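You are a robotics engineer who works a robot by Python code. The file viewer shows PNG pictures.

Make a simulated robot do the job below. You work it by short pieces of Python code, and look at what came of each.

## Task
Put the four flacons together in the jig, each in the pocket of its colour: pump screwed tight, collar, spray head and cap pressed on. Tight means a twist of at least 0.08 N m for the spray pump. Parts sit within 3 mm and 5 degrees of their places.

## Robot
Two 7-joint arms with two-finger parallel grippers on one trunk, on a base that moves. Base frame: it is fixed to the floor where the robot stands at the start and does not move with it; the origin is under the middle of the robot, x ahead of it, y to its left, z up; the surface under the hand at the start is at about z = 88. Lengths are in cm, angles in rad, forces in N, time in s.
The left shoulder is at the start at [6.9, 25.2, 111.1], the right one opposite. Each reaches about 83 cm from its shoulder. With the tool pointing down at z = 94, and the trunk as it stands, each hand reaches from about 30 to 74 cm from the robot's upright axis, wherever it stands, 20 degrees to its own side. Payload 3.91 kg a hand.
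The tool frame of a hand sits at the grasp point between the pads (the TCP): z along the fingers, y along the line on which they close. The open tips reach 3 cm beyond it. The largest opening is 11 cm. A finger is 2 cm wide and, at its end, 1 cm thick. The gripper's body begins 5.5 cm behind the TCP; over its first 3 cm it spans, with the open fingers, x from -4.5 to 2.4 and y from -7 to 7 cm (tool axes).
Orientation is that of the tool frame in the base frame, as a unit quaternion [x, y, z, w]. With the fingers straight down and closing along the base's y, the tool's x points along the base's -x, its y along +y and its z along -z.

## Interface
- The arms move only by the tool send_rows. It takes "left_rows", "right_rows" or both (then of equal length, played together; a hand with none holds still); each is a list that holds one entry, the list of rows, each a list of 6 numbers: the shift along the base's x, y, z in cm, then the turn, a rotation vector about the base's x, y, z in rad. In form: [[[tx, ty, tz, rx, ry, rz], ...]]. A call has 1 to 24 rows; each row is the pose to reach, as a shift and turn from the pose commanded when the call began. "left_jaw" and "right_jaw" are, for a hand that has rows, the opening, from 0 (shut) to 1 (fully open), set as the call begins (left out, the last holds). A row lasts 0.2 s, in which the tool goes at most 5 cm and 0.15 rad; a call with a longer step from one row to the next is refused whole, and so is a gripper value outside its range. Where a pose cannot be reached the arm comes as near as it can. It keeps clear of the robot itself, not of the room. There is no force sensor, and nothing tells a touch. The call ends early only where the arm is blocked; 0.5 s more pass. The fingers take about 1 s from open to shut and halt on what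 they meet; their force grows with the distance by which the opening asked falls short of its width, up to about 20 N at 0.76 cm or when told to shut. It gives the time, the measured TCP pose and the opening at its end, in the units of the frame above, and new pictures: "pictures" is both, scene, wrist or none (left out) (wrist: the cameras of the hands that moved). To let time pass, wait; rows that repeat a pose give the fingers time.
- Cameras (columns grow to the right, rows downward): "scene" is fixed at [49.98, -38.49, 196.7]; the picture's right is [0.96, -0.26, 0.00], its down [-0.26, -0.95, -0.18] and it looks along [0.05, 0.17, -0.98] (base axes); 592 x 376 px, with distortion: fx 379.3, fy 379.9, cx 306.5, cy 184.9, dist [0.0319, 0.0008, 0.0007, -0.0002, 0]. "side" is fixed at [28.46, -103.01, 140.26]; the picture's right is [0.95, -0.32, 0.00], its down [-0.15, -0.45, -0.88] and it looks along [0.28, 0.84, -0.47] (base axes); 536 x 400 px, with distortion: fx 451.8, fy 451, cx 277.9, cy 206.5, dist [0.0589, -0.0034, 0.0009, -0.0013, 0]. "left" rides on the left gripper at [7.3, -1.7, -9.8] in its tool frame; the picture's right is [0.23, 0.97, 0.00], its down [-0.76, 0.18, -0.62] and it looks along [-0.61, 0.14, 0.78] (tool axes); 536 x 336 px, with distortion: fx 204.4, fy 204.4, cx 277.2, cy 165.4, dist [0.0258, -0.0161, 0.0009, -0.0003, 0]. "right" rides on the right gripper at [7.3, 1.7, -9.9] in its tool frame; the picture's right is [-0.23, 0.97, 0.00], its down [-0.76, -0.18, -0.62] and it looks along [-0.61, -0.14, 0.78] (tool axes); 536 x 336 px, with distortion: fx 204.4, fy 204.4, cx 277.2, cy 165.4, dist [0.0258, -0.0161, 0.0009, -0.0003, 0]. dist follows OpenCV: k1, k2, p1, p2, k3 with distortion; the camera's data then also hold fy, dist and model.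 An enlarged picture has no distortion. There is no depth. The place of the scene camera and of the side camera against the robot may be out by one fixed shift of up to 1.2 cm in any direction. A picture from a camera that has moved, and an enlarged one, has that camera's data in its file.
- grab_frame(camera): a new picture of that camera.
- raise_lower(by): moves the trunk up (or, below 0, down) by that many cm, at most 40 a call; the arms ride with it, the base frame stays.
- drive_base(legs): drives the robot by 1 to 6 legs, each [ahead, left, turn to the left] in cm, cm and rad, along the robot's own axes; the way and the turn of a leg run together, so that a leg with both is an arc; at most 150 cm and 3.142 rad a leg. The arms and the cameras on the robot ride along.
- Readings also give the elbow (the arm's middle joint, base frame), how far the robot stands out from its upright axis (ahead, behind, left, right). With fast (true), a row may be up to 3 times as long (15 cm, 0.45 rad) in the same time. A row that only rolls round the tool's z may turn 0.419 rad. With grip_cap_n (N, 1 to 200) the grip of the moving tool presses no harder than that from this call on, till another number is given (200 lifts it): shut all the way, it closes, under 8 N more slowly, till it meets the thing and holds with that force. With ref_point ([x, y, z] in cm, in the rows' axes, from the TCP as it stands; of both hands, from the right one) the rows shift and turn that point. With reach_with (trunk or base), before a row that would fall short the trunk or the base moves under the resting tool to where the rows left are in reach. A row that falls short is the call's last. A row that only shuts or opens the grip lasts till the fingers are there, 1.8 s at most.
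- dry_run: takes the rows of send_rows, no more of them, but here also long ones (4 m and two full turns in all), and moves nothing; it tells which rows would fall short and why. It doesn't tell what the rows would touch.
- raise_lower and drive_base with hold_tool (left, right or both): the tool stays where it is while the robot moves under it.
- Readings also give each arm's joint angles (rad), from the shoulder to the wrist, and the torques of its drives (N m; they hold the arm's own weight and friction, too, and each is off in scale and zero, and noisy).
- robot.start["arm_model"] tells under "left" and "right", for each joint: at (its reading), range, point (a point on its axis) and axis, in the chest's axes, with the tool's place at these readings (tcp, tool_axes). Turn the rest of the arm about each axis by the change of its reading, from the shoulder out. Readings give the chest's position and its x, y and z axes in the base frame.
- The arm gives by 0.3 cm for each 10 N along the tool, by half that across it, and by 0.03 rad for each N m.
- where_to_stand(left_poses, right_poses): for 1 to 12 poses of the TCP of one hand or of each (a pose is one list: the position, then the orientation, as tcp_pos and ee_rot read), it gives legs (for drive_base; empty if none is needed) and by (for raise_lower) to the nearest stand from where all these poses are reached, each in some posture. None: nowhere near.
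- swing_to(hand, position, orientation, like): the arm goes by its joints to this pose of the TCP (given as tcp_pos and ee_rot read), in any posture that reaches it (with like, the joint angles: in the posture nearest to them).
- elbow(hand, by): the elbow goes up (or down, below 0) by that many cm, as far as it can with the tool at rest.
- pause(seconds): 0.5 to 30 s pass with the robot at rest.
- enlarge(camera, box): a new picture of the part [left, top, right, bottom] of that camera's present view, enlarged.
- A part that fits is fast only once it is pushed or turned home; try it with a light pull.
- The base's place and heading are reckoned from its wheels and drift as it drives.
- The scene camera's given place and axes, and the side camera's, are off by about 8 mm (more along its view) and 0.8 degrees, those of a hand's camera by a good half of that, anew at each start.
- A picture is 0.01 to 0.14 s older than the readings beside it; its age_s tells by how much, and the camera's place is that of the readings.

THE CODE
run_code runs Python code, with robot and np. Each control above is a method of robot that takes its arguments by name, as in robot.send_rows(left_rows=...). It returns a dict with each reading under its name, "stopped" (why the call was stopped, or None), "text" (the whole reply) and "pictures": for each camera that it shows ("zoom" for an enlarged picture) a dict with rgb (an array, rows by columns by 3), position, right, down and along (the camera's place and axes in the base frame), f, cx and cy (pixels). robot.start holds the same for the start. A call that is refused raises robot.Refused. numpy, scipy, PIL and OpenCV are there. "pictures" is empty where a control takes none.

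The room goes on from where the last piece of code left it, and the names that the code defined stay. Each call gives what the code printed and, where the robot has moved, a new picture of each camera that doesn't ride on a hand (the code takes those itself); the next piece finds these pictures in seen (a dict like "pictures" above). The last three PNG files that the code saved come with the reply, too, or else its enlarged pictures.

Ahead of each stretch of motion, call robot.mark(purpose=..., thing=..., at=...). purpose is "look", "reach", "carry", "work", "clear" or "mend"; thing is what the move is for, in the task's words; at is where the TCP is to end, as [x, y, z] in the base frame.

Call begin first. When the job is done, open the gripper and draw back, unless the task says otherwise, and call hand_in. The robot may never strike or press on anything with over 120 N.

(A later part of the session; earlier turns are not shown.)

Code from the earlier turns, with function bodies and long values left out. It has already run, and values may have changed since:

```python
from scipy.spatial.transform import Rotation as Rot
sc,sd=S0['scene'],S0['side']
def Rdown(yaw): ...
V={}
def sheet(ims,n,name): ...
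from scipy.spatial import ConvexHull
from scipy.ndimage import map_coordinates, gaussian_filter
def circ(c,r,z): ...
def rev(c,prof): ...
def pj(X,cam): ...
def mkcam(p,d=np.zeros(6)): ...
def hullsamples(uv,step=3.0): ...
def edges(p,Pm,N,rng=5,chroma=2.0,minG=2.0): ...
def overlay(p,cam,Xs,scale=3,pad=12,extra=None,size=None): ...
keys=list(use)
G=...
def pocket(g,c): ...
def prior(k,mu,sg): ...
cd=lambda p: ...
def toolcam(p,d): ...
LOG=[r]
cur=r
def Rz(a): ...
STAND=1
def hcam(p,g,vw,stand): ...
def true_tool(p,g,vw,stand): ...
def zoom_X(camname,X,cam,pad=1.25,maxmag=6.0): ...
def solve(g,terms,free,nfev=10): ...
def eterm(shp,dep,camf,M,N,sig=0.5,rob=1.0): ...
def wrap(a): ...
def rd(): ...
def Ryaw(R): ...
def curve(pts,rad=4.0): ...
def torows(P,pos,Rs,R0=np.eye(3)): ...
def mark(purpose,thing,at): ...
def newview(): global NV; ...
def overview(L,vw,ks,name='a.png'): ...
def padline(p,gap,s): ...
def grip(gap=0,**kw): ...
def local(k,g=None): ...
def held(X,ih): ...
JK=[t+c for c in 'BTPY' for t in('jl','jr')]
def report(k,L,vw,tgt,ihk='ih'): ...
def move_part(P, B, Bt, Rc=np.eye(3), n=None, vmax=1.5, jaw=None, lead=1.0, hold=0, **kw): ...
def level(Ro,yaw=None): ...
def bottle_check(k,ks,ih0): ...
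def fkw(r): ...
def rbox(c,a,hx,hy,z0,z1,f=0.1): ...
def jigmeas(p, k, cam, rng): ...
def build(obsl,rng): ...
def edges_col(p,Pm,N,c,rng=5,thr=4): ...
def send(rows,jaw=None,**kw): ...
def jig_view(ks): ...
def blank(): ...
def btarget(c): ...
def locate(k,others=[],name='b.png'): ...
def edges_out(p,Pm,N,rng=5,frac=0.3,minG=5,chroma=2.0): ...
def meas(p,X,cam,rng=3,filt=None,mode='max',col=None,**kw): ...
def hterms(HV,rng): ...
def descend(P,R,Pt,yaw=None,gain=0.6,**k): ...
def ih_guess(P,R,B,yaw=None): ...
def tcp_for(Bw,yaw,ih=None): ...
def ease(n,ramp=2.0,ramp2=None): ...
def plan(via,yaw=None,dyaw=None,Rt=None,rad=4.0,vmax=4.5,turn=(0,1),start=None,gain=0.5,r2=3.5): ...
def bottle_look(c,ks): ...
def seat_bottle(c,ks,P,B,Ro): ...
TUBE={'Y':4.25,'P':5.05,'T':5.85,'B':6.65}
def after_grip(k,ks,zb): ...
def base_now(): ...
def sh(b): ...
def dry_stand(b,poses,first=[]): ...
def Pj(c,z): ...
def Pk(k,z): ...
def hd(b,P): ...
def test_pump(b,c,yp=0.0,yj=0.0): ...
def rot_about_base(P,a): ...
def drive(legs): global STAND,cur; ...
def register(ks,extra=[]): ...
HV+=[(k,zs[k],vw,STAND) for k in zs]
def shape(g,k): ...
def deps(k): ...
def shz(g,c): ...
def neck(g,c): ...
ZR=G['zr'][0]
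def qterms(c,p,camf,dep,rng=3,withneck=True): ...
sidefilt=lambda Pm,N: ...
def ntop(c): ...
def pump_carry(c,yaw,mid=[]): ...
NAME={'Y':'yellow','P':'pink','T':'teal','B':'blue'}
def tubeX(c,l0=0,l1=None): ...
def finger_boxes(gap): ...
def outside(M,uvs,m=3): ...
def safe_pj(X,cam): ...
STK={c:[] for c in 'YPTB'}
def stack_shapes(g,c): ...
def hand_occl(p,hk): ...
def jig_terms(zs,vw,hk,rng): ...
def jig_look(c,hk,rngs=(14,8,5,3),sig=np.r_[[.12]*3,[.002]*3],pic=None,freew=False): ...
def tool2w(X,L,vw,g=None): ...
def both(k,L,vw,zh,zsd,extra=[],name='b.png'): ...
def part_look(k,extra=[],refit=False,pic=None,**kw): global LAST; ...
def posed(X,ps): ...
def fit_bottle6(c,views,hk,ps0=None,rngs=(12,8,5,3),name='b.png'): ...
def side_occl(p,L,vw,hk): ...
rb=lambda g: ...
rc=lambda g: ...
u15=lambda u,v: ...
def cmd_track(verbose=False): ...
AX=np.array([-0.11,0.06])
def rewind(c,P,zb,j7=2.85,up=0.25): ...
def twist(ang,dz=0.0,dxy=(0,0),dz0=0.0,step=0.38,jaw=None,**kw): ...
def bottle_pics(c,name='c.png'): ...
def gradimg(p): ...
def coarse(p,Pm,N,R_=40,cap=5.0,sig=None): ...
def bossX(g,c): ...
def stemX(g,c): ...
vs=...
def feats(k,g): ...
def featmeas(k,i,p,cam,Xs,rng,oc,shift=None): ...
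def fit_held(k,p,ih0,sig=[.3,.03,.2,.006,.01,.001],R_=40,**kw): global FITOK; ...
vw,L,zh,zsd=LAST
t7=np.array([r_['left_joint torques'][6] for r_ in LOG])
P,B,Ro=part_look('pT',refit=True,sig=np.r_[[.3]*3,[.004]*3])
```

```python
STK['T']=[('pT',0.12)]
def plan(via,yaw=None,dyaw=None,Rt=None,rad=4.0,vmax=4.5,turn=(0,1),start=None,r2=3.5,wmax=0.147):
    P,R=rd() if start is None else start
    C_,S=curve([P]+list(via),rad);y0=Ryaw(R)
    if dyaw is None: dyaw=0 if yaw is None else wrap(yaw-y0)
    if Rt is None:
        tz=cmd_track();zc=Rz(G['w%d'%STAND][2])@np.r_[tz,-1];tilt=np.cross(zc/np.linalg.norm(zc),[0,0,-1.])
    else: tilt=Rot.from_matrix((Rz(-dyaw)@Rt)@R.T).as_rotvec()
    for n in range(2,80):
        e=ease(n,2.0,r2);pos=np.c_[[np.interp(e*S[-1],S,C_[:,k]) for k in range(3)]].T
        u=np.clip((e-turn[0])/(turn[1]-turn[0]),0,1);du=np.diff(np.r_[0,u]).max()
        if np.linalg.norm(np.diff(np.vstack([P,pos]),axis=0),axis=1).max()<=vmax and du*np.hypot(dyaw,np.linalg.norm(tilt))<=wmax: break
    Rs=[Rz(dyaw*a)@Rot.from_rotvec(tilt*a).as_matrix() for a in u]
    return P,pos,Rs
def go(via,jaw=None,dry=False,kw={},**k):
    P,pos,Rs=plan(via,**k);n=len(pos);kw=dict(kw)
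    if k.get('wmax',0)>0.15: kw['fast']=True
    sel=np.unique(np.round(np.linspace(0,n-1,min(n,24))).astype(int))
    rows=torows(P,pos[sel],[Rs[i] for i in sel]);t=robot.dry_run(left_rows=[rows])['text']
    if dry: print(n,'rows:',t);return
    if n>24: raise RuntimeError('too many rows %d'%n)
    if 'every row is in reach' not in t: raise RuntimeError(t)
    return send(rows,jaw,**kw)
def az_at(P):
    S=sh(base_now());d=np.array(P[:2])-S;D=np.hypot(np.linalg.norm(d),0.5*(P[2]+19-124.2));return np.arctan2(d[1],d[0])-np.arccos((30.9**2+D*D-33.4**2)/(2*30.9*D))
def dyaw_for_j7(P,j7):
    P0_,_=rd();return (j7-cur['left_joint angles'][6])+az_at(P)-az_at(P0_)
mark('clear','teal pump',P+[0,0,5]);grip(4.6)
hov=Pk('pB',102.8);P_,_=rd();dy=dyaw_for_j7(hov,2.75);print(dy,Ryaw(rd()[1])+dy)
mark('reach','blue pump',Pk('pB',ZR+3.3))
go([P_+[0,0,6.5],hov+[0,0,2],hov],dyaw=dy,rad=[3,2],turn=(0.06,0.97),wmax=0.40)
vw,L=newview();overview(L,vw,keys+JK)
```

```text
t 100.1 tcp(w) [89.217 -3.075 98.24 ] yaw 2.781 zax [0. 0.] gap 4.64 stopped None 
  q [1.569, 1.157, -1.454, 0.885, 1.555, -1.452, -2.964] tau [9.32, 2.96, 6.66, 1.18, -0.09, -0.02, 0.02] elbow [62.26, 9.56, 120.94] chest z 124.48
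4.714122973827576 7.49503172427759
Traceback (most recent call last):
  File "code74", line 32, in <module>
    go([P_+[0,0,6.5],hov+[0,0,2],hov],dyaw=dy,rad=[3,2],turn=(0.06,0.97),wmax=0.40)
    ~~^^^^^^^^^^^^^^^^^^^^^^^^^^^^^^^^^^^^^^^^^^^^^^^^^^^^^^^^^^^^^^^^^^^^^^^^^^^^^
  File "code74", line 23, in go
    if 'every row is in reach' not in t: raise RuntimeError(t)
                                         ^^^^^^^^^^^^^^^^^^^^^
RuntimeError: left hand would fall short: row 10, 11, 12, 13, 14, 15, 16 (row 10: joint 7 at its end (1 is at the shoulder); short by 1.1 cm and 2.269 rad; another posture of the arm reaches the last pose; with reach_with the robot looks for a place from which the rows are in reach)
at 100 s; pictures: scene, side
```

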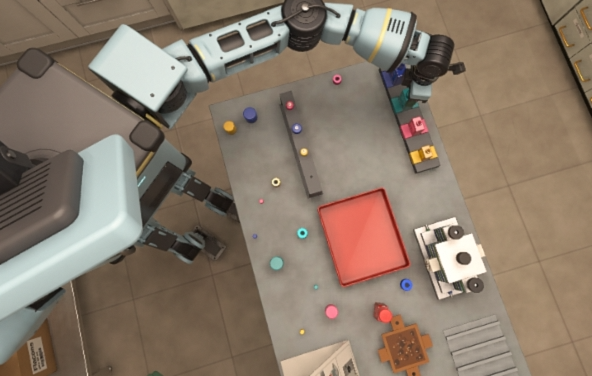

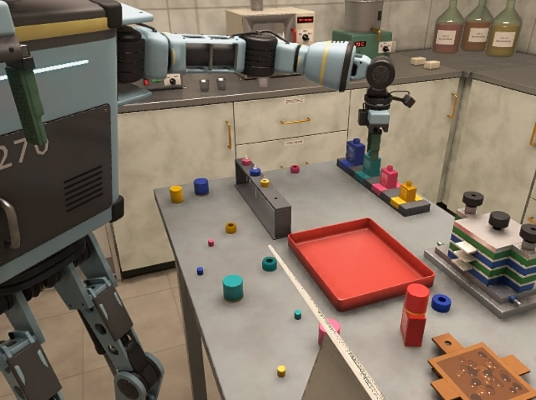

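```python
def torows(P,pos,Rs,R0=np.eye(3)):
    Rw=Rz(-G['w%d'%STAND][2]);rows=[];prev=np.zeros(3)
    for p,Rr in zip(pos,Rs):
        rv=Rot.from_matrix(Rr).as_rotvec();a=np.linalg.norm(rv)
        if a>1e-6:
            alt=rv*(1-2*np.pi/a)
            if np.linalg.norm(alt-prev)<np.linalg.norm(rv-prev): rv=alt
        prev=rv;rows.append([*map(float,Rw@(p-P)),*map(float,Rw@rv)])
    return rows
go([P_+[0,0,6.5],hov+[0,0,2],hov],dyaw=dy,rad=[3,2],turn=(0.06,0.97),wmax=0.40)
vw,L,zs,P,R=locate('pB',['pY']);overview(L,vw,keys+JK)
```

```text
t 103.8 tcp(w) [ 55.862  -4.937 102.92 ] yaw 1.209 zax [0. 0.] gap 4.61 stopped None 
  q [1.531, 1.731, -1.396, 2.464, 1.524, -1.477, 2.766] tau [2.85, 2.89, 7.96, 1.38, -0.08, 0.05, 0.04] elbow [52.89, 25.17, 124.9] chest z 123.84
v48 [-0.015  0.105  0.142  0.     0.001 -0.001] [0.033 0.032 0.012 0.002 0.001 0.001] [('pB', 99, 0.49), ('pY', 84, 0.15)]
tool [ 55.872  -4.789 102.672] 1.2099 [-0. -0.] target-tool [ 0.021 -0.233]
at 104 s; pictures: scene, side, b.png, a.png
```

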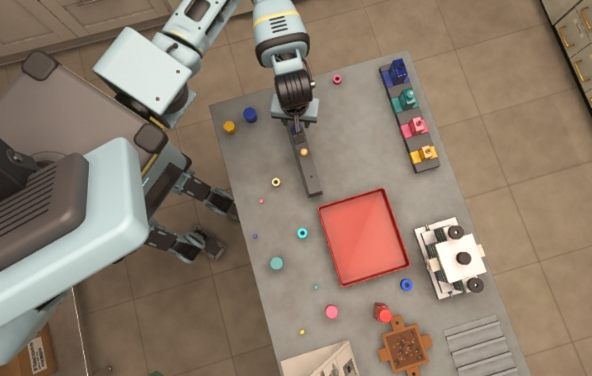

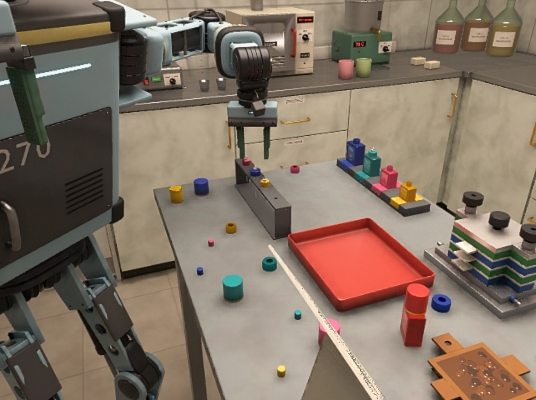

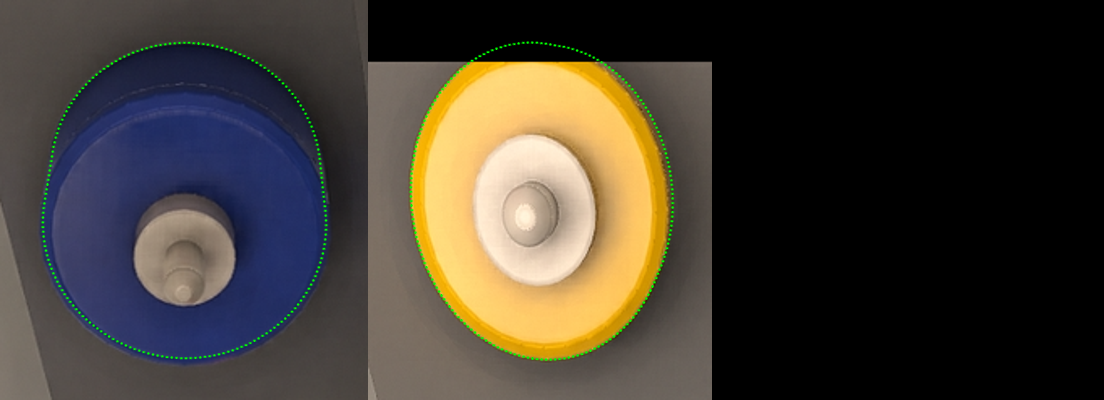

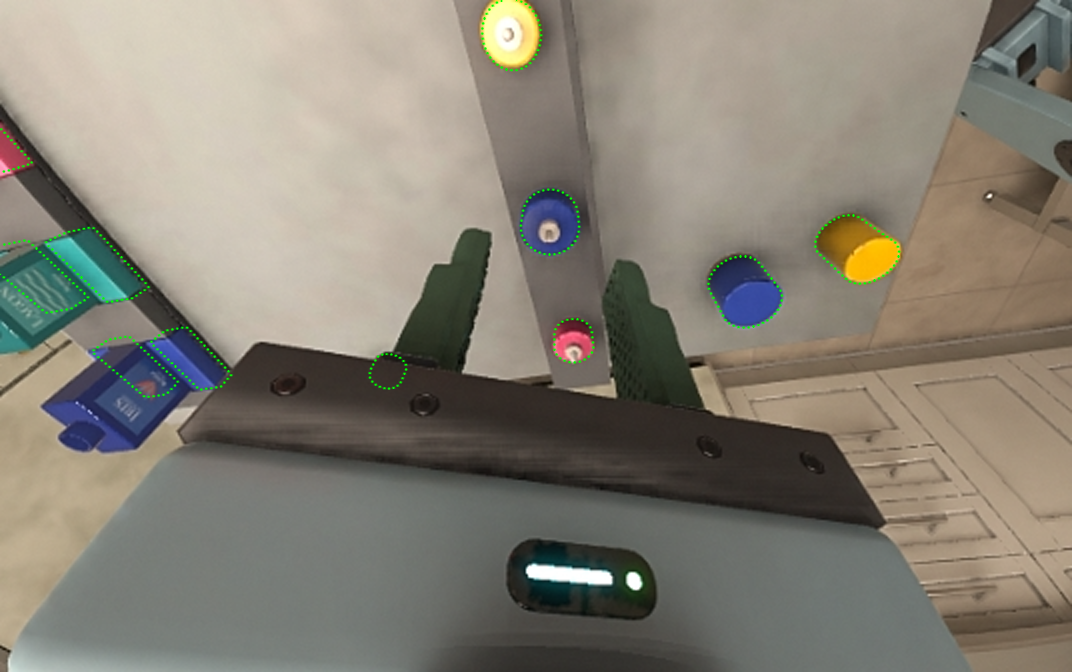

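```python
G['hole']=np.array([0.675,0.1])
def fit_part(k,p,ih0,sig,R_=40,inhand=True,oc_extra=[],rngs=(4,4,3,2.5),key='ih'):
    mu=np.array(ih0,float)
    if inhand: mu[1]=0.025;mu[3]=0
    G[key]=mu.copy();cam=toolcam(p,G['c_left']);Xl=feats(k,G);oc=[safe_pj(X,cam) for X in finger_boxes(cur['left_finger_gap'])[:4]]+oc_extra
    Xs=[held(X,G[key]) for X in Xl];A=[featmeas(k,i,p,cam,Xs,None,oc) for i in range(len(Xs))]
    sh_,sc_=coarse(p,np.vstack([a[0] for a in A]),np.vstack([a[1] for a in A]),R_)
    for it,rng in enumerate(rngs):
        Xs=[held(X,G[key]) for X in Xl];T=[];MM=[]
        for i in range(len(Xs)):
            M,N=featmeas(k,i,p,cam,Xs,rng,oc,sh_ if it==0 else None);MM.append(M)
            if len(M): T.append(eterm(lambda g,X=Xl[i]:held(X,g[key]),[key],lambda g:cam,M,N,rob=30 if it==0 else 1))
        s,sv=solve(G,T+[prior(key,mu,np.array(sig))],[key],6)
    res=np.concatenate([t(G)/t.rob for t,_ in T]);global FITOK;FITOK=np.median(abs(res))<0.55 and (not inhand or abs(G[key][1])<0.1)
    print('part in tool',G[key],sv[key][:3],'shift',sh_,round(float(sc_),1),len(res),round(float(np.median(abs(res))),2),'ok' if FITOK else 'BAD')
    return overlay(p,cam,[held(X,G[key]) for X in Xl],size=500,pad=25,extra=np.vstack(MM))
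def fit_held(k,p,ih0,sig=[.3,.03,.2,.006,.01,.001],R_=40,**kw): return fit_part(k,p,ih0,[.3,.03,.2,.006,.01,.001] if 'modes' in kw else sig,R_)
def spot(k,zb,R_=70):
    # where the part stands, seen from the hand
    vw,L=newview();P,R=true_tool(L,G,vw,STAND);Pr=rd()[0];P=np.r_[P[:2],(P[2]+Pr[2])/2];ih0=ih_guess(P,R,Pk(k,zb))
    p=zoom_X('left',held(np.vstack(feats(k,G)),ih0),toolcam(L,G['c_left']),pad=1.7)
    im=fit_part(k,p,ih0,[.6,.6,.06,.003,.003,.001],R_,inhand=False,key='sp');im.save('b.png')
    Bw=R@G['sp'][:3]+P;print('seen at',Bw,'expected',Pk(k,zb),'tool',P);return P,R,Bw
def pick(k,P,R,Bw,up,ix=0.0,cap=20,yaw=None):
    assert FITOK
    Rd=Rdown(Ryaw(R) if yaw is None else yaw);Pt=Bw-Rd@np.array([ix,0.025,3+up])
    move_part(P,P,Pt,Rz(0 if yaw is None else wrap(yaw-Ryaw(R))),vmax=1.8,lead=0.55);grip(0,grip_cap_n=cap)
    vw,L=newview();ih0=np.array([ix,0.025,3+up,0,0,0]);zh=zoom_X('left',held(np.vstack(feats(k,G)),ih0),toolcam(L,G['c_left']),pad=1.5)
    fit_part(k,zh,ih0,[.3,.03,.15,.006,.008,.001]).save('c.png');return zh
P,R,Bw=spot('pB',ZR)
zh=pick('pB',P,R,Bw,0.3,ix=AX[0],cap=20)
```

```text
part in tool [ 0.264 -0.104  7.19  -0.     0.002  0.   ] [0.013 0.005 0.029] shift [-1. -3.] 4.0 207 0.66 BAD
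seen at [55.852 -5.235 95.631] expected [55.894 -5.021 95.278] tool [ 55.847  -4.953 102.821]
Traceback (most recent call last):
  File "code76", line 32, in <module>
    zh=pick('pB',P,R,Bw,0.3,ix=AX[0],cap=20)
  File "code76", line 26, in pick
    assert FITOK
           ^^^^^
AssertionError
at 104 s; pictures: b.png
```

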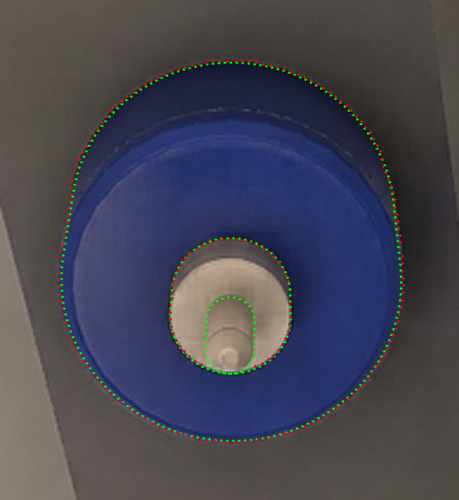

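```python
def fit_part(k,p,ih0,sig,R_=40,inhand=True,oc_extra=[],rngs=(4,4,3,2.5),key='ih',dsig=None):
    mu=np.array(ih0,float);d0=G['d'+k].copy()
    if inhand: mu[1]=0.025;mu[3]=0
    G[key]=mu.copy();cam=toolcam(p,G['c_left']);oc=[safe_pj(X,cam) for X in finger_boxes(cur['left_finger_gap'])[:4]]+oc_extra
    Xs=[held(X,G[key]) for X in feats(k,G)];A=[featmeas(k,i,p,cam,Xs,None,oc) for i in range(len(Xs))]
    sh_,sc_=coarse(p,np.vstack([a[0] for a in A]),np.vstack([a[1] for a in A]),R_)
    for it,rng in enumerate(rngs):
        Xs=[held(X,G[key]) for X in feats(k,G)];T=[];MM=[]
        for i in range(len(Xs)):
            M,N=featmeas(k,i,p,cam,Xs,rng,oc,sh_ if it==0 else None);MM.append(M)
            if len(M): T.append(eterm(lambda g,i=i:held(feats(k,g)[i],g[key]),[key,'d'+k],lambda g:cam,M,N,rob=30 if it==0 else 1))
        s,sv=solve(G,T+[prior(key,mu,np.array(sig))]+([prior('d'+k,d0,np.array(dsig))] if dsig else []),[key]+(['d'+k] if dsig else []),6)
    res=np.concatenate([t(G)/t.rob for t,_ in T]);global FITOK;FITOK=np.median(abs(res))<0.55 and (not inhand or abs(G[key][1])<0.1)
    print('part in tool',G[key],sv[key][:3],'dims',G['d'+k],'shift',sh_,round(float(sc_),1),len(res),round(float(np.median(abs(res))),2),'ok' if FITOK else 'BAD')
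    return overlay(p,cam,[held(X,G[key]) for X in feats(k,G)],size=500,pad=25,extra=np.vstack(MM))
def spot(k,zb,R_=70,dsig=[.02,.01]):
    vw,L=newview();P,R=true_tool(L,G,vw,STAND);Pr=rd()[0];P=np.r_[P[:2],(P[2]+Pr[2])/2];ih0=ih_guess(P,R,Pk(k,zb))
    p=zoom_X('left',held(np.vstack(feats(k,G)),ih0),toolcam(L,G['c_left']),pad=1.7)
    im=fit_part(k,p,ih0,[.6,.6,.07,.003,.003,.001],R_,inhand=False,key='sp',dsig=dsig,rngs=(5,5,4,3,2.5));im.save('b.png')
    Bw=R@G['sp'][:3]+P;print('seen at',Bw,'expected',Pk(k,zb),'tool',P);return P,R,Bw
P,R,Bw=spot('pB',ZR)
zh=pick('pB',P,R,Bw,0.3,ix=AX[0],cap=20)
```

```text
part in tool [ 0.149 -0.081  7.455 -0.001  0.002  0.   ] [0.023 0.006 0.052] dims [1.321 1.311] shift [-1. -3.] 4.0 210 0.14 ok
seen at [55.872 -5.119 95.366] expected [55.894 -5.021 95.278] tool [ 55.847  -4.953 102.821]
t 104.9 tcp(w) [55.898 -5.267 98.46 ] yaw 1.207 zax [-0.    -0.003] gap 4.58 stopped None 
  q [1.442, 1.693, -1.475, 2.438, 1.396, -1.368, 2.789] tau [2.3, 3.95, 7.83, 2.25, -0.09, -0.08, 0.05] elbow [53.88, 24.43, 124.19] chest z 123.84
t 105.7 tcp(w) [55.877 -5.237 98.46 ] yaw 1.207 zax [-0.    -0.003] gap 2.57 stopped None 
  q [1.442, 1.693, -1.473, 2.44, 1.396, -1.368, 2.791] tau [3.09, 3.75, 7.74, 2.28, -0.11, 0.06, 0.06] elbow [53.88, 24.43, 124.19] chest z 123.84
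part in tool [-0.18   0.034  3.365 -0.003  0.014 -0.   ] [0.01  0.005 0.018] dims [1.321 1.311] shift [-1.  3.] 4.6 173 0.18 ok
at 106 s; pictures: scene, side, b.png, c.png
```

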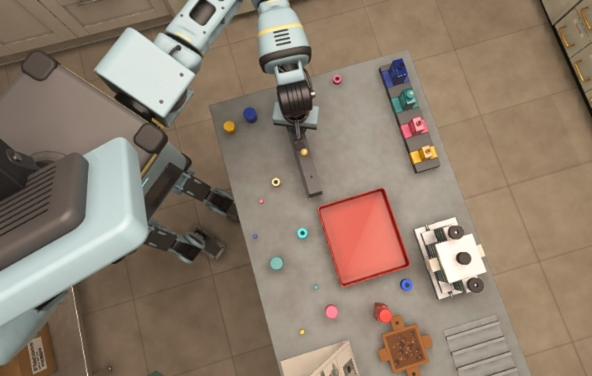

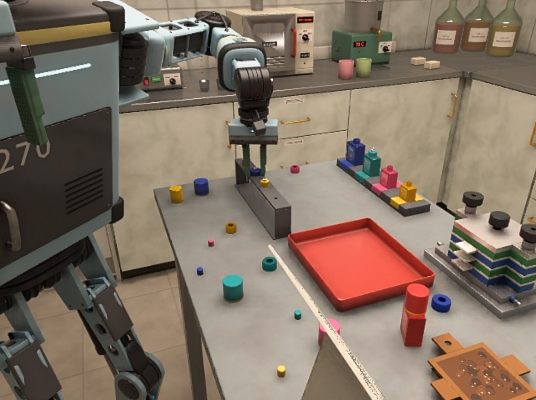

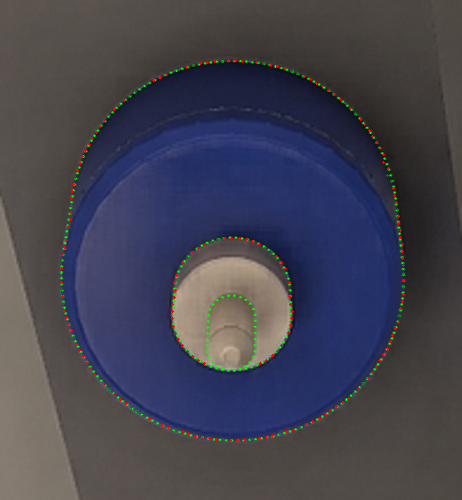

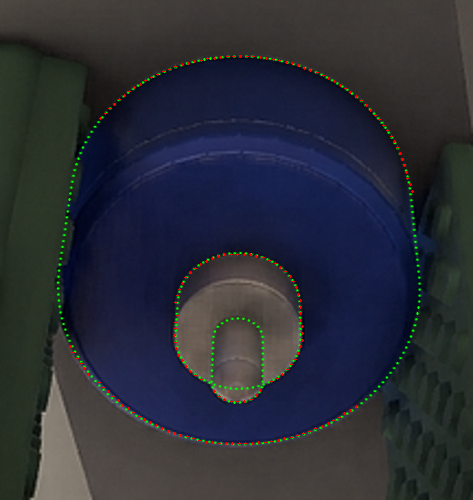

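```python
def pump_carry(c,mid=[],bias=(0.3,0.2,0),j7=2.88):
    P,_=rd();jb=np.r_[G['q'+c][:2],ntop(c)+TUBE[c]+0.7+G['ih'][2]];dy=dyaw_for_j7(jb,j7);yaw=Ryaw(rd()[1])+dy
    jb=tcp_for(np.r_[G['q'+c][:2],ntop(c)+TUBE[c]+0.7],yaw)-bias
    mark('carry',NAME[c]+' pump',jb-[0,0,TUBE[c]+0.95])
    top=P+[0,0,TUBE[c]+3.2]
    return go([top]+mid+[jb+[0,0,1.5],jb],dyaw=dy,rad=[2.2]+[8]*len(mid)+[1.4],turn=(0.25,0.97),vmax=4.0)
def part_look(k,extra=[],refit=False,pic=None,sig=np.r_[[.3]*3,[.004]*3],hsig=[.3,.03,.2,.006,.008,.001],**kw):
    c=k[-1];vw,L,zs,T=jig_look(c,k,pic=pic,sig=sig,**kw)
    Xh=tool2w(held(np.vstack([local(k)]+extra),G['ih']),L,vw);Xt=np.vstack([Xh]+stack_shapes(G,c)[1:])
    zh=zoom_X('left',Xt,hcam(L,G,vw,STAND),pad=1.25);zsd=zoom_X('side',Xt,mkcam(sd,G['c_side']),pad=1.1)
    if refit: fit_part(k,zh,G['ih'].copy(),hsig)
    B,Ro=report(k,L,vw,G['q'+c][:2]);print('bottom above shoulder',round(B[2]-shz(G,c),3));both(k,L,vw,zh,zsd,extra)
    global LAST;LAST=(vw,L,zh,zsd)
    return true_tool(L,G,vw,STAND)[0],B,Ro
pump_carry('B')
P,B,Ro=part_look('pB',[tubeX('B')],pic='c.png')
```

```text
t 109.1 tcp(w) [ 88.838   5.171 107.82 ] yaw 2.427 zax [-0.004 -0.001] gap 2.57 stopped None 
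  q [1.573, 1.323, -1.143, 0.958, 1.401, -1.719, 2.854] tau [7.96, 3.74, 8.21, 2.33, -0.05, -0.08, 0.03] elbow [60.36, 14.48, 122.85] chest z 124.36
v52 [-0.414 -0.201  0.035 -0.004  0.004  0.003] [0.018 0.018 0.015 0.001 0.001 0.   ] [('jrB', 41, 0.07), ('jlT', 38, 0.42), ('jrT', 47, 0.59), ('jlP', 50, 0.06), ('qT', 65, 0.64), ('qB', 105, 0.42)]
tool [ 89.031   5.477 107.714] yaw 2.4262 | part bottom [ 88.851   5.563 104.35 ] axis [-0.005  0.009] yaw 2.4262 | target - part [0.129 0.049]
bottom above shoulder 8.697
at 109 s; pictures: scene, side, c.png, b.png
```

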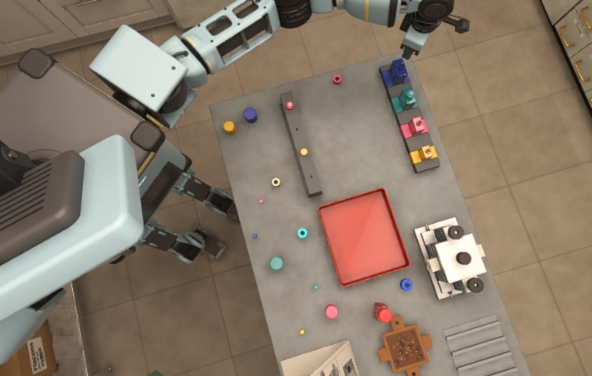

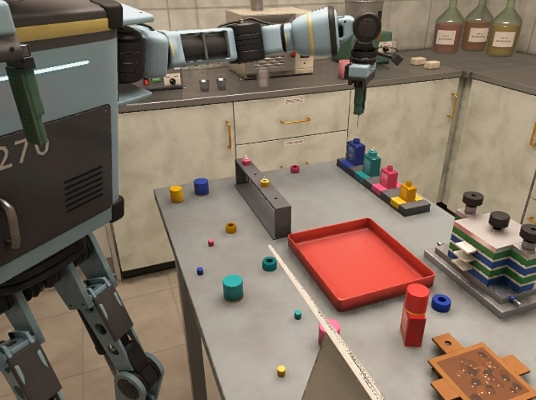

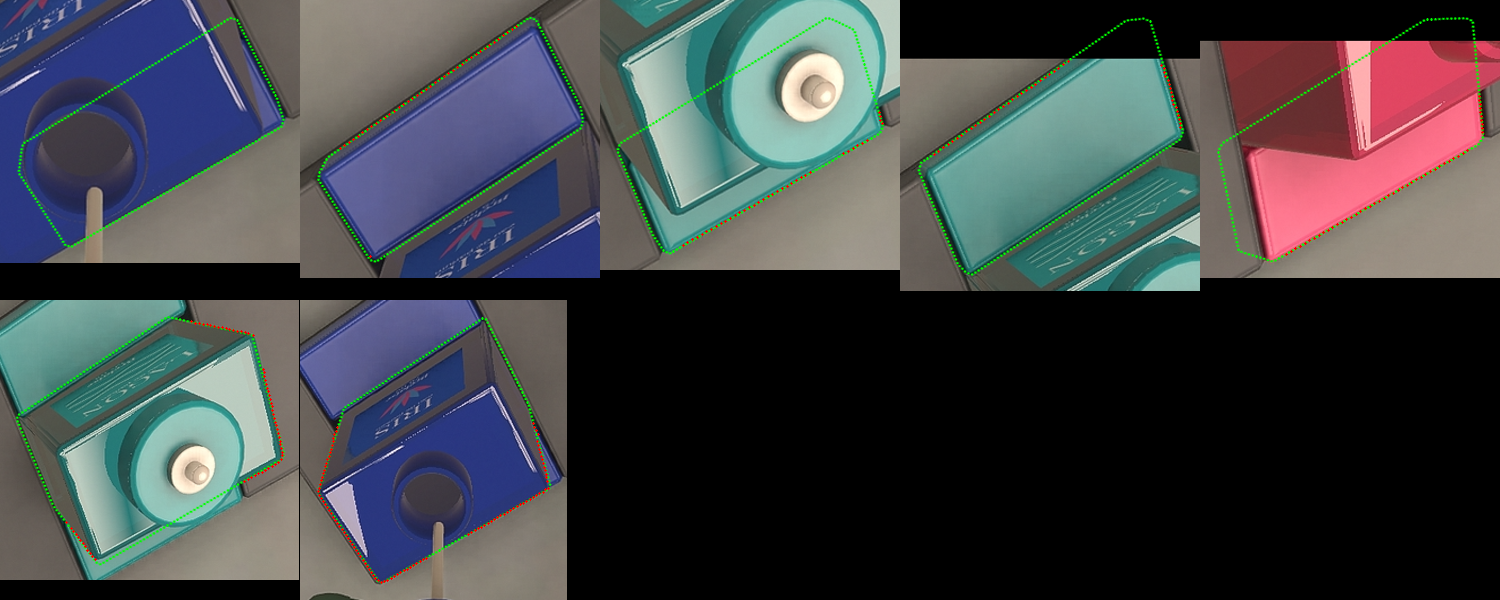

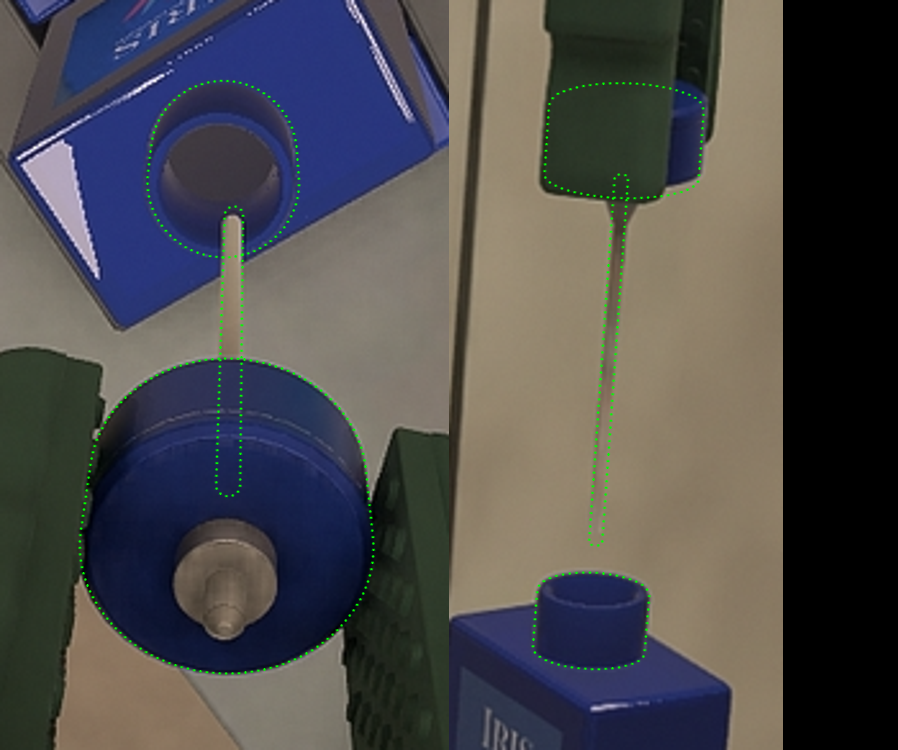

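```python
def arm_occl(cam):
    P,R=rd();Xs=finger_boxes(cur['left_finger_gap'])+[np.array([[x,y,z] for x in(-5.5,10) for y in(-7,7) for z in(-24,-6)])];return [u for u in (safe_pj(X@R.T+P,cam) for X in Xs) if u is not None]
def update_stack(c,cams=('scene','side'),name='a.png',rngs=(5,4,3,2.5),freez=True):
    k,z0=STK[c][-1] if STK[c] else (None,0);G['top']=np.array([0,0,z0]);views=[]
    Xall=np.vstack(stack_shapes(G,c)+([np.vstack(feats(k,G))+np.r_[G['q'+c][:2],shz(G,c)+z0]] if k else []));Xall=Xall[Xall[:,2]>shz(G,c)-1]
    for cam in cams:
        p=zoom_X(cam,Xall,mkcam({'scene':sc,'side':sd}[cam],G['c_'+cam]),pad=1.05);views.append((p,mkcam(p,G['c_'+cam])))
    topX=lambda g,i:feats(k,g)[i]+np.r_[g['q'+c][:2],shz(g,c)]+g['top']
    for it,rng in enumerate(rngs):
        T=[];MM=[]
        for p,cam in views:
            oc=arm_occl(cam)+[pj(X,cam) for cc in 'YPTB'[:'YPTB'.index(c)] for X in stack_shapes(G,cc)];Ms=[]
            X=shape(G,'q'+c);Xu=X.copy();Xu[:,2]=np.maximum(Xu[:,2],shz(G,c)-2.5);Eu=ConvexHull(pj(Xu,cam)).equations
            M,N=meas(p,X,cam,rng,lambda Pm,N:((Pm@Eu[:,:2].T+Eu[:,2]).max(1)<0.3));ok=outside(M,oc+[pj(X_,cam) for X_ in stack_shapes(G,c)[1:]]+([pj(topX(G,i),cam) for i in range(len(feats(k,G)))] if k else []),3)
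            T.append(eterm(lambda g:shape(g,'q'+c),['q'+c],lambda g,cam=cam:cam,M[ok],N[ok]));Ms.append(M[ok])
            if k:
                Xs=[topX(G,i) for i in range(len(feats(k,G)))]
                for i in range(len(Xs)):
                    M,N=featmeas(k,i,p,cam,Xs,rng,oc)
                    if len(M): T.append(eterm(lambda g,i=i:topX(g,i),['q'+c,'top'],lambda g,cam=cam:cam,M,N));Ms.append(M)
            MM.append(np.vstack(Ms))
        s,sv=solve(G,T+[prior('q'+c,np.r_[pocket(G,c),G['jig'][2]],np.array([.12,.12,.04])),prior('top',[0,0,z0],np.array([.03,.03,.3]))],['q'+c,'top'],6)
    print(c,'flacon - pocket',G['q'+c]-np.r_[pocket(G,c),G['jig'][2]],'top part',k,G['top'],sv['top'])
    if k and freez: STK[c][-1]=(k,float(G['top'][2]))
    if name: sheet([overlay(p,cam,[shape(G,'q'+c)]+([topX(G,i) for i in range(len(feats(k,G)))] if k else []),size=800,pad=10,extra=M) for (p,cam),M in zip(views,MM)],2,name)
update_stack('T')
P,B,Ro=part_look('pB',[tubeX('B')])
move_part(P,B,np.r_[G['qB'][:2],ntop('B')+0.35],n=7,lead=0.2)
P,B,Ro=part_look('pB')
```

```text
T flacon - pocket [ 0.031 -0.002 -0.022] top part pT [ 0.01  -0.     0.157] [0.011 0.012 0.007]
v53 [-0.338 -0.339 -0.138 -0.011  0.002  0.001] [0.018 0.018 0.013 0.001 0.001 0.   ] [('jrB', 56, 0.15), ('jlT', 41, 0.12), ('jrT', 46, 0.29), ('jlP', 49, 0.26), ('qT', 93, 0.31), ('qB', 104, 0.57)]
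tool [ 89.136   5.374 107.819] yaw 2.4259 | part bottom [ 88.94    5.48  104.456] axis [-0.001  0.003] yaw 2.426 | target - part [0.04  0.132]
bottom above shoulder 8.804
t 110.9 tcp(w) [ 88.726   5.329 100.18 ] yaw 2.427 zax [-0.004 -0.001] gap 2.57 stopped None 
  q [1.527, 1.347, -1.321, 0.976, 1.536, -1.515, 2.864] tau [7.95, 4.6, 8.74, 1.8, -0.11, -0.03, 0.11] elbow [60.25, 15.05, 121.15] chest z 123.86
v54 [-0.394 -0.236 -0.208 -0.01   0.001  0.003] [0.018 0.017 0.009 0.001 0.001 0.   ] [('jrB', 64, 0.19), ('jlT', 1, 0.12), ('jrT', 45, 0.23), ('jlP', 41, 0.29), ('qT', 94, 0.51), ('qB', 50, 0.84)]
tool [ 89.04    5.47  100.235] yaw 2.4257 | part bottom [88.843  5.572 96.872] axis [-0.     0.004] yaw 2.4258 | target - part [0.137 0.04 ]
bottom above shoulder 1.22
at 111 s; pictures: scene, side, a.png, b.png
```

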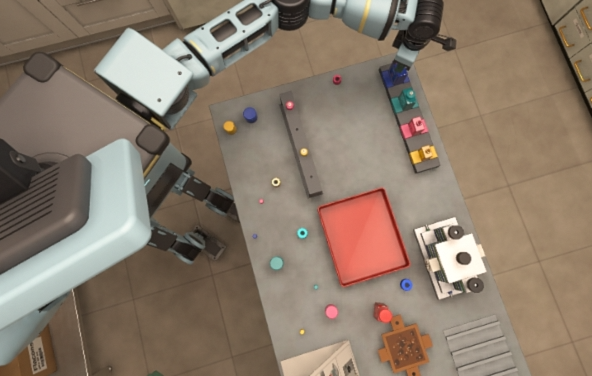

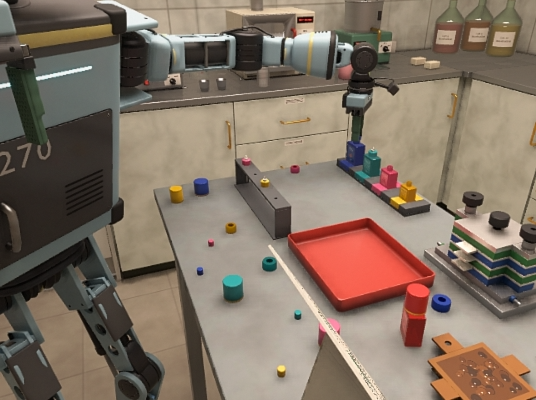

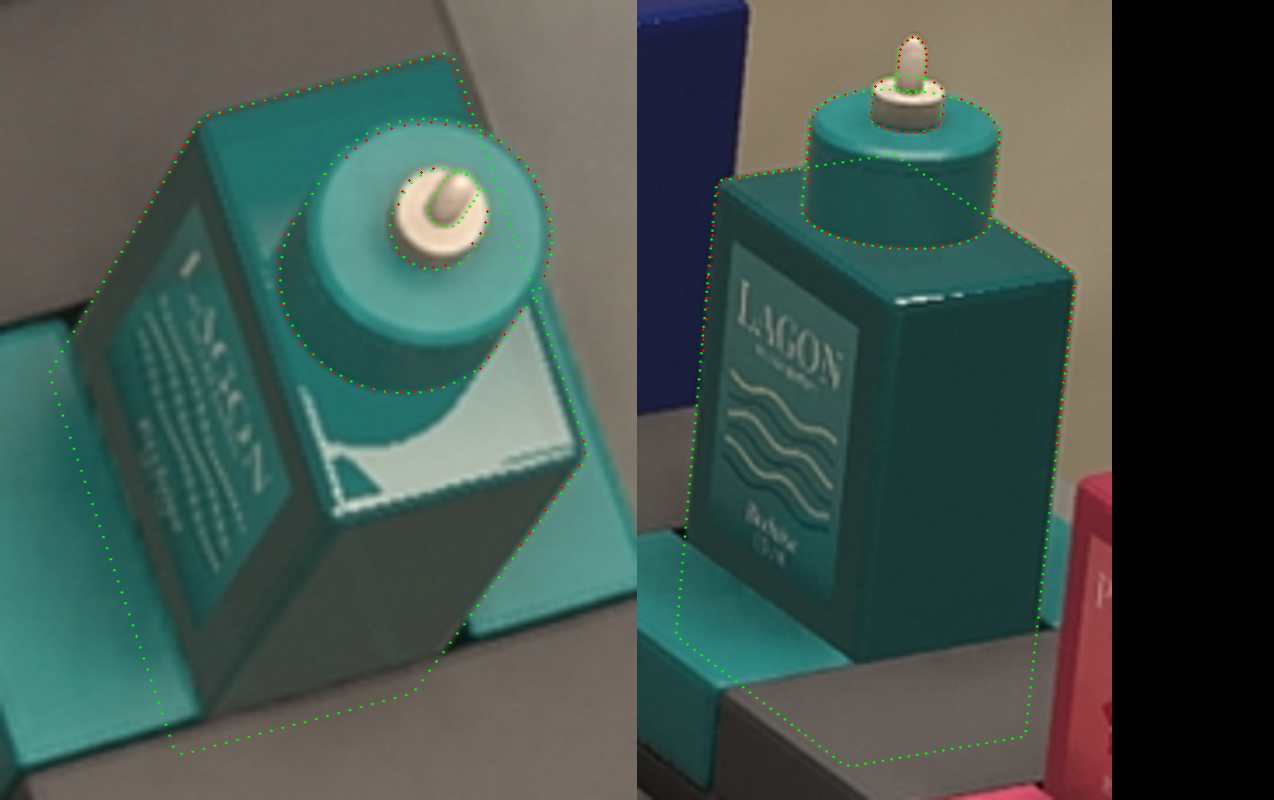

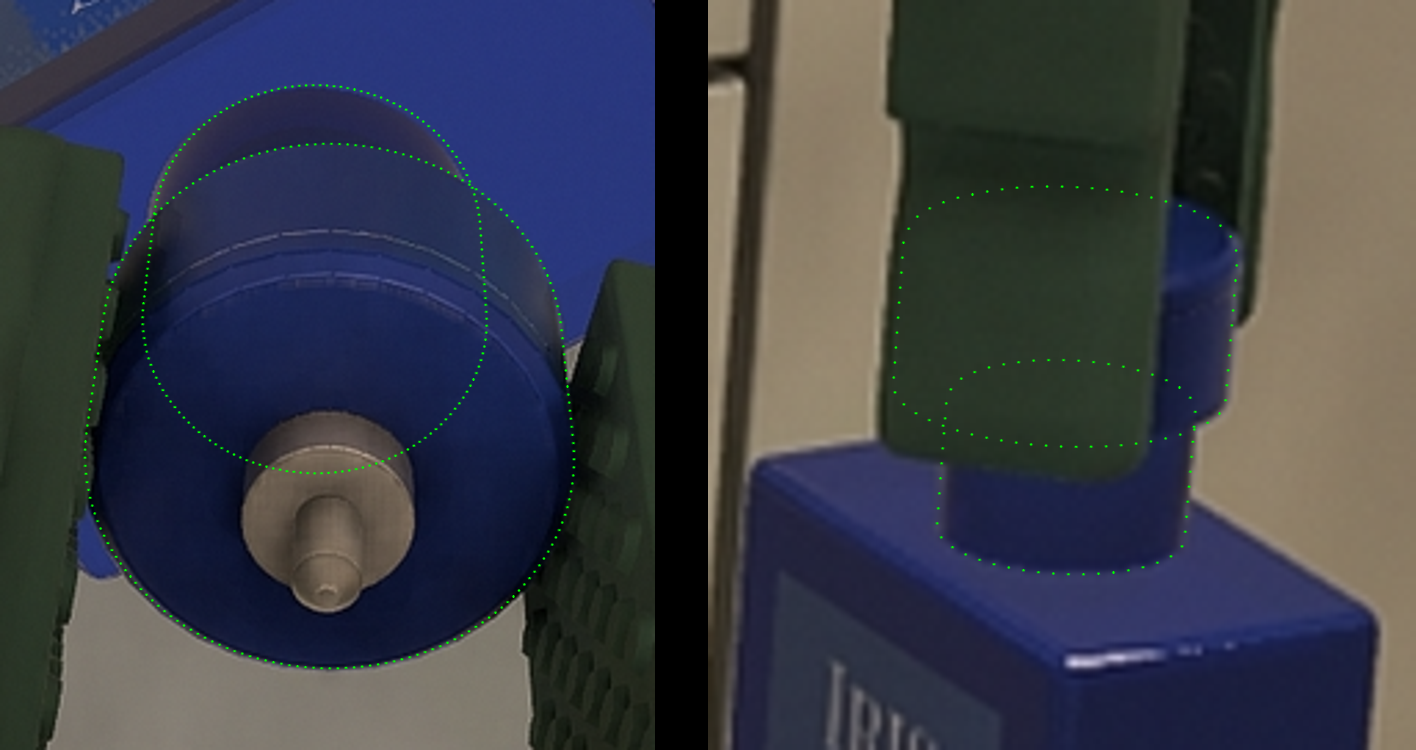

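```python
def set_on(B,Bt,n=3,first=0.05,**kw):
    d=np.array(Bt)-B;Rw=Rz(-G['w%d'%STAND][2]);e=np.r_[first,first+(1-first)*ease(n,1.2)]
    return send([[*map(float,Rw@(d*[1,1,a])),0.0,0.0,0.0] for a in e],**kw)
set_on(B,np.r_[G['qB'][:2],shz(G,'B')+0.70])
P,B,Ro=part_look('pB',refit=True)
```

```text
t 111.9 tcp(w) [ 89.036   5.284 100.11 ] yaw 2.427 zax [-0.003 -0.001] gap 2.57 stopped None 
  q [1.524, 1.337, -1.318, 0.956, 1.536, -1.51, 2.854] tau [6.2, 3.95, 6.43, 1.12, -0.18, 0.12, 0.06] elbow [60.46, 15.01, 121.07] chest z 123.85
v55 [-0.351 -0.247 -0.129 -0.012 -0.     0.001] [0.02  0.021 0.012 0.001 0.001 0.   ] [('jrB', 62, 0.21), ('jlT', 1, 0.24), ('jrT', 52, 0.17), ('jlP', 40, 0.28), ('qT', 90, 0.44), ('qB', 48, 0.69)]
part in tool [-0.165  0.03   3.323 -0.003  0.01  -0.   ] [0.009 0.005 0.016] dims [1.321 1.311] shift [1. 0.] 4.5 186 0.23 ok
tool [ 89.235   5.401 100.067] yaw 2.4254 | part bottom [89.053  5.496 96.746] axis [0.002 0.002] yaw 2.4255 | target - part [-0.073  0.116]
bottom above shoulder 1.093
at 112 s; pictures: scene, side, b.png
```

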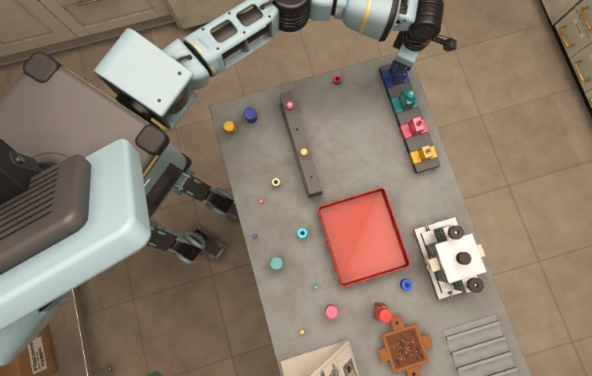

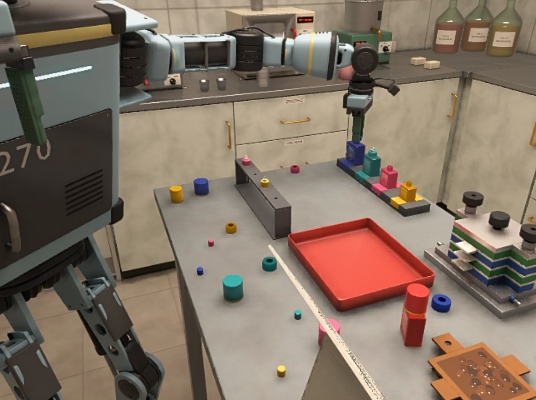

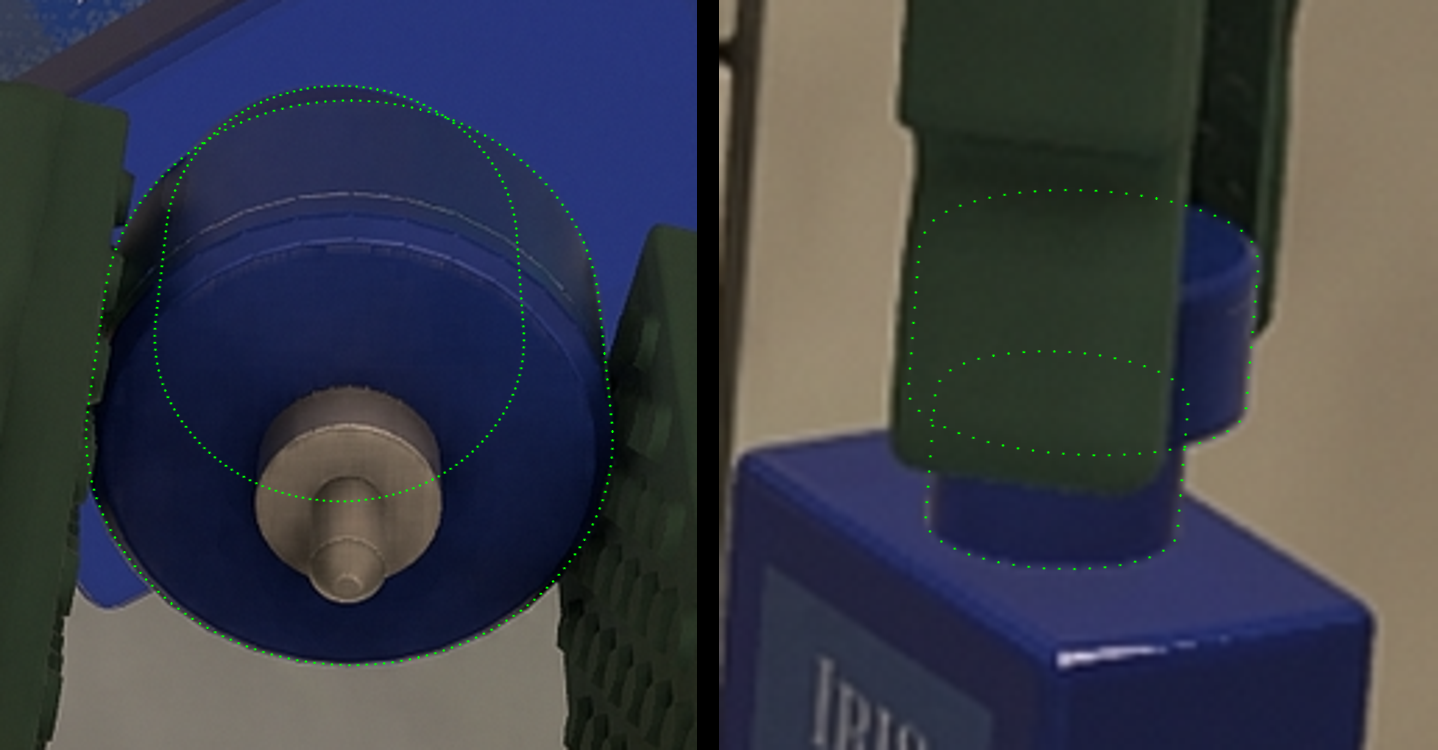

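```python
mark('mend','blue pump',P+[-0.07,0.11,-0.2])
d=(G['qB'][:2]-B[:2])*0.65;Rw=Rz(-G['w%d'%STAND][2])
send([[*map(float,Rw@np.r_[d*s,z]),0.,0.,0.] for s,z in ((0,0.35),(0.5,0.52),(1,0.52),(1,0.52))])
P,B,Ro=part_look('pB',refit=True)
```

```text
t 112.9 tcp(w) [ 88.963   5.513 100.18 ] yaw 2.427 zax [-0.004 -0.001] gap 2.57 stopped None 
  q [1.525, 1.34, -1.314, 0.956, 1.534, -1.515, 2.852] tau [7.69, 4.98, 9.11, 1.04, 0.09, 0.05, 0.1] elbow [60.55, 14.94, 121.35] chest z 123.84
v56 [-0.413 -0.312 -0.145 -0.011  0.004  0.003] [0.021 0.024 0.013 0.001 0.001 0.   ] [('jrB', 64, 0.08), ('jlT', 2, 0.27), ('jrT', 50, 0.18), ('jlP', 40, 0.12), ('qT', 94, 0.31), ('qB', 5, 0.75)]
part in tool [-0.17   0.027  3.32  -0.003  0.01  -0.   ] [0.01  0.004 0.017] dims [1.321 1.311] shift [0. 0.] 4.4 182 0.24 ok
tool [ 89.316   5.633 100.185] yaw 2.4262 | part bottom [89.123  5.724 96.868] axis [0.004 0.004] yaw 2.4262 | target - part [-0.143 -0.113]
bottom above shoulder 1.216
at 113 s; pictures: scene, side, b.png
```

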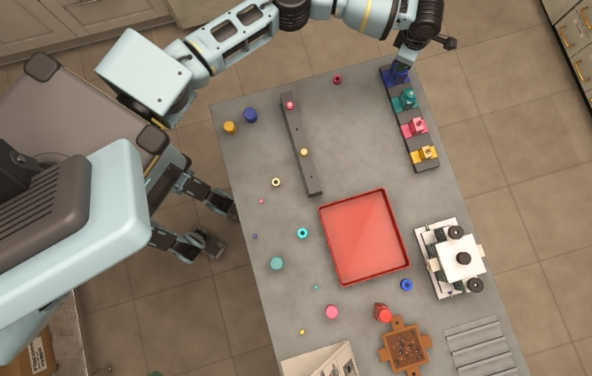

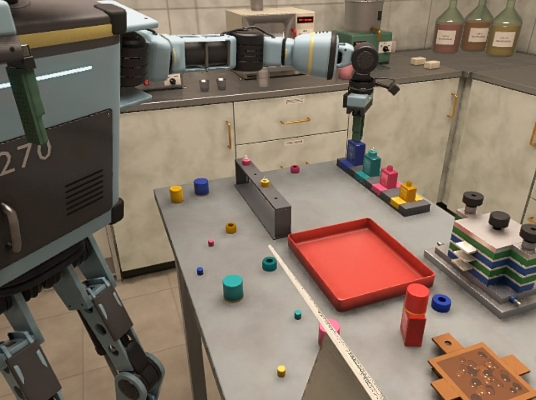

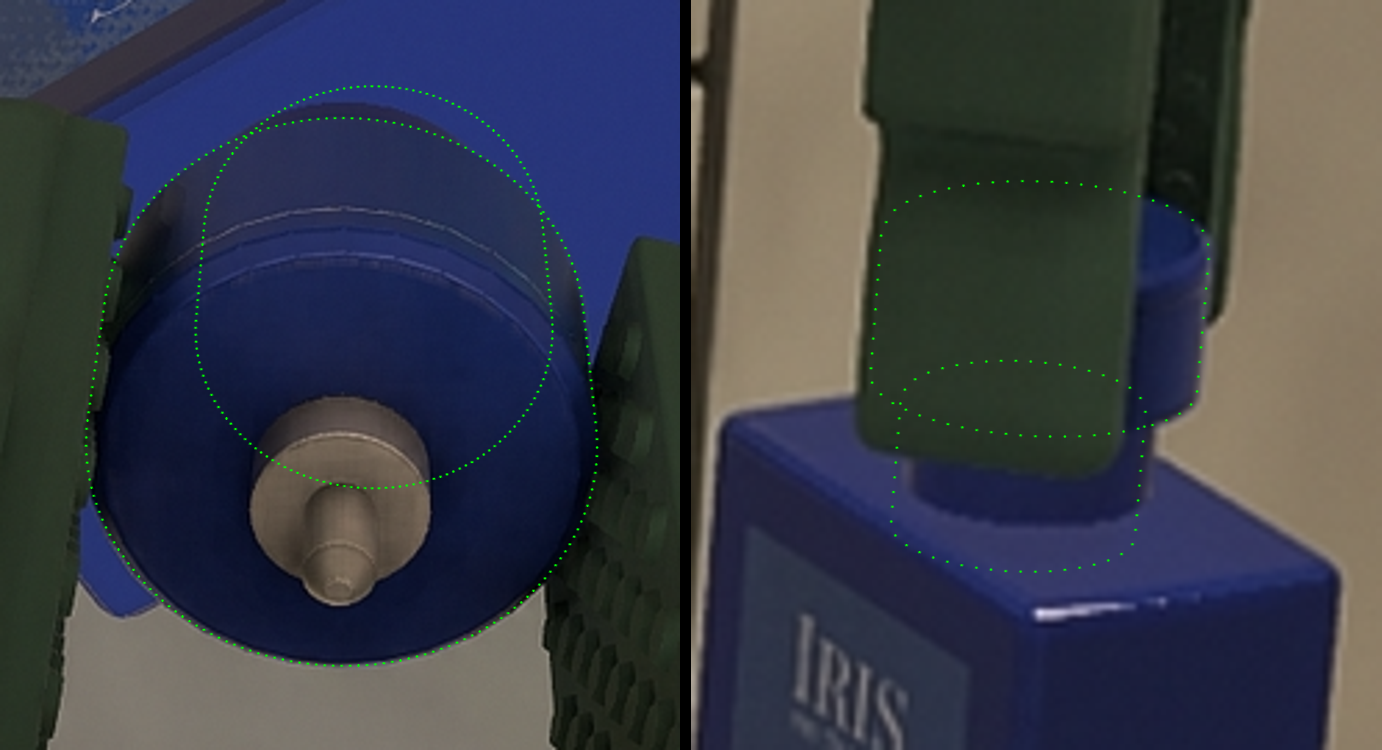

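```python
mark('work','blue pump',np.r_[G['qB'][:2],P[2]-0.6])
j7=cur['left_joint angles'][6]
twist(-2.95-j7,dz=-0.27,dz0=-0.34,dxy=(G['qB'][:2]-B[:2])*0.8)
P,B,Ro=part_look('pB',refit=True);bottle_pics('B')
```

```text
t 117.1 tcp(w) [88.896  5.331 99.6  ] yaw 2.915 zax [0.001 0.006] gap 2.56 stopped None 
  q [1.442, 1.325, -1.243, 0.951, 1.508, -1.506, -2.937] tau [9.12, 5.19, 8.55, 1.43, 0.09, -0.1, 0.07] elbow [60.15, 14.54, 120.96] chest z 124.21
v57 [-0.448 -0.441 -0.292 -0.01   0.001 -0.002] [0.008 0.012 0.007 0.001 0.    0.   ] [('jrB', 104, 0.19), ('jlT', 10, 0.2), ('jrT', 77, 0.22), ('jlP', 37, 0.12), ('jrP', 81, 0.72), ('qP', 76, 0.37), ('qT', 96, 0.65), ('qB', 48, 0.44)]
part in tool [-0.181  0.029  3.341 -0.004  0.01   0.   ] [0.009 0.004 0.016] dims [1.321 1.311] shift [0. 0.] 4.9 194 0.21 ok
tool [89.209  5.594 99.634] yaw 2.9174 | part bottom [89.002  5.617 96.295] axis [-0.003 -0.005] yaw 2.9173 | target - part [-0.021 -0.005]
bottom above shoulder 0.643
at 117 s; pictures: scene, side, b.png, c.png
```

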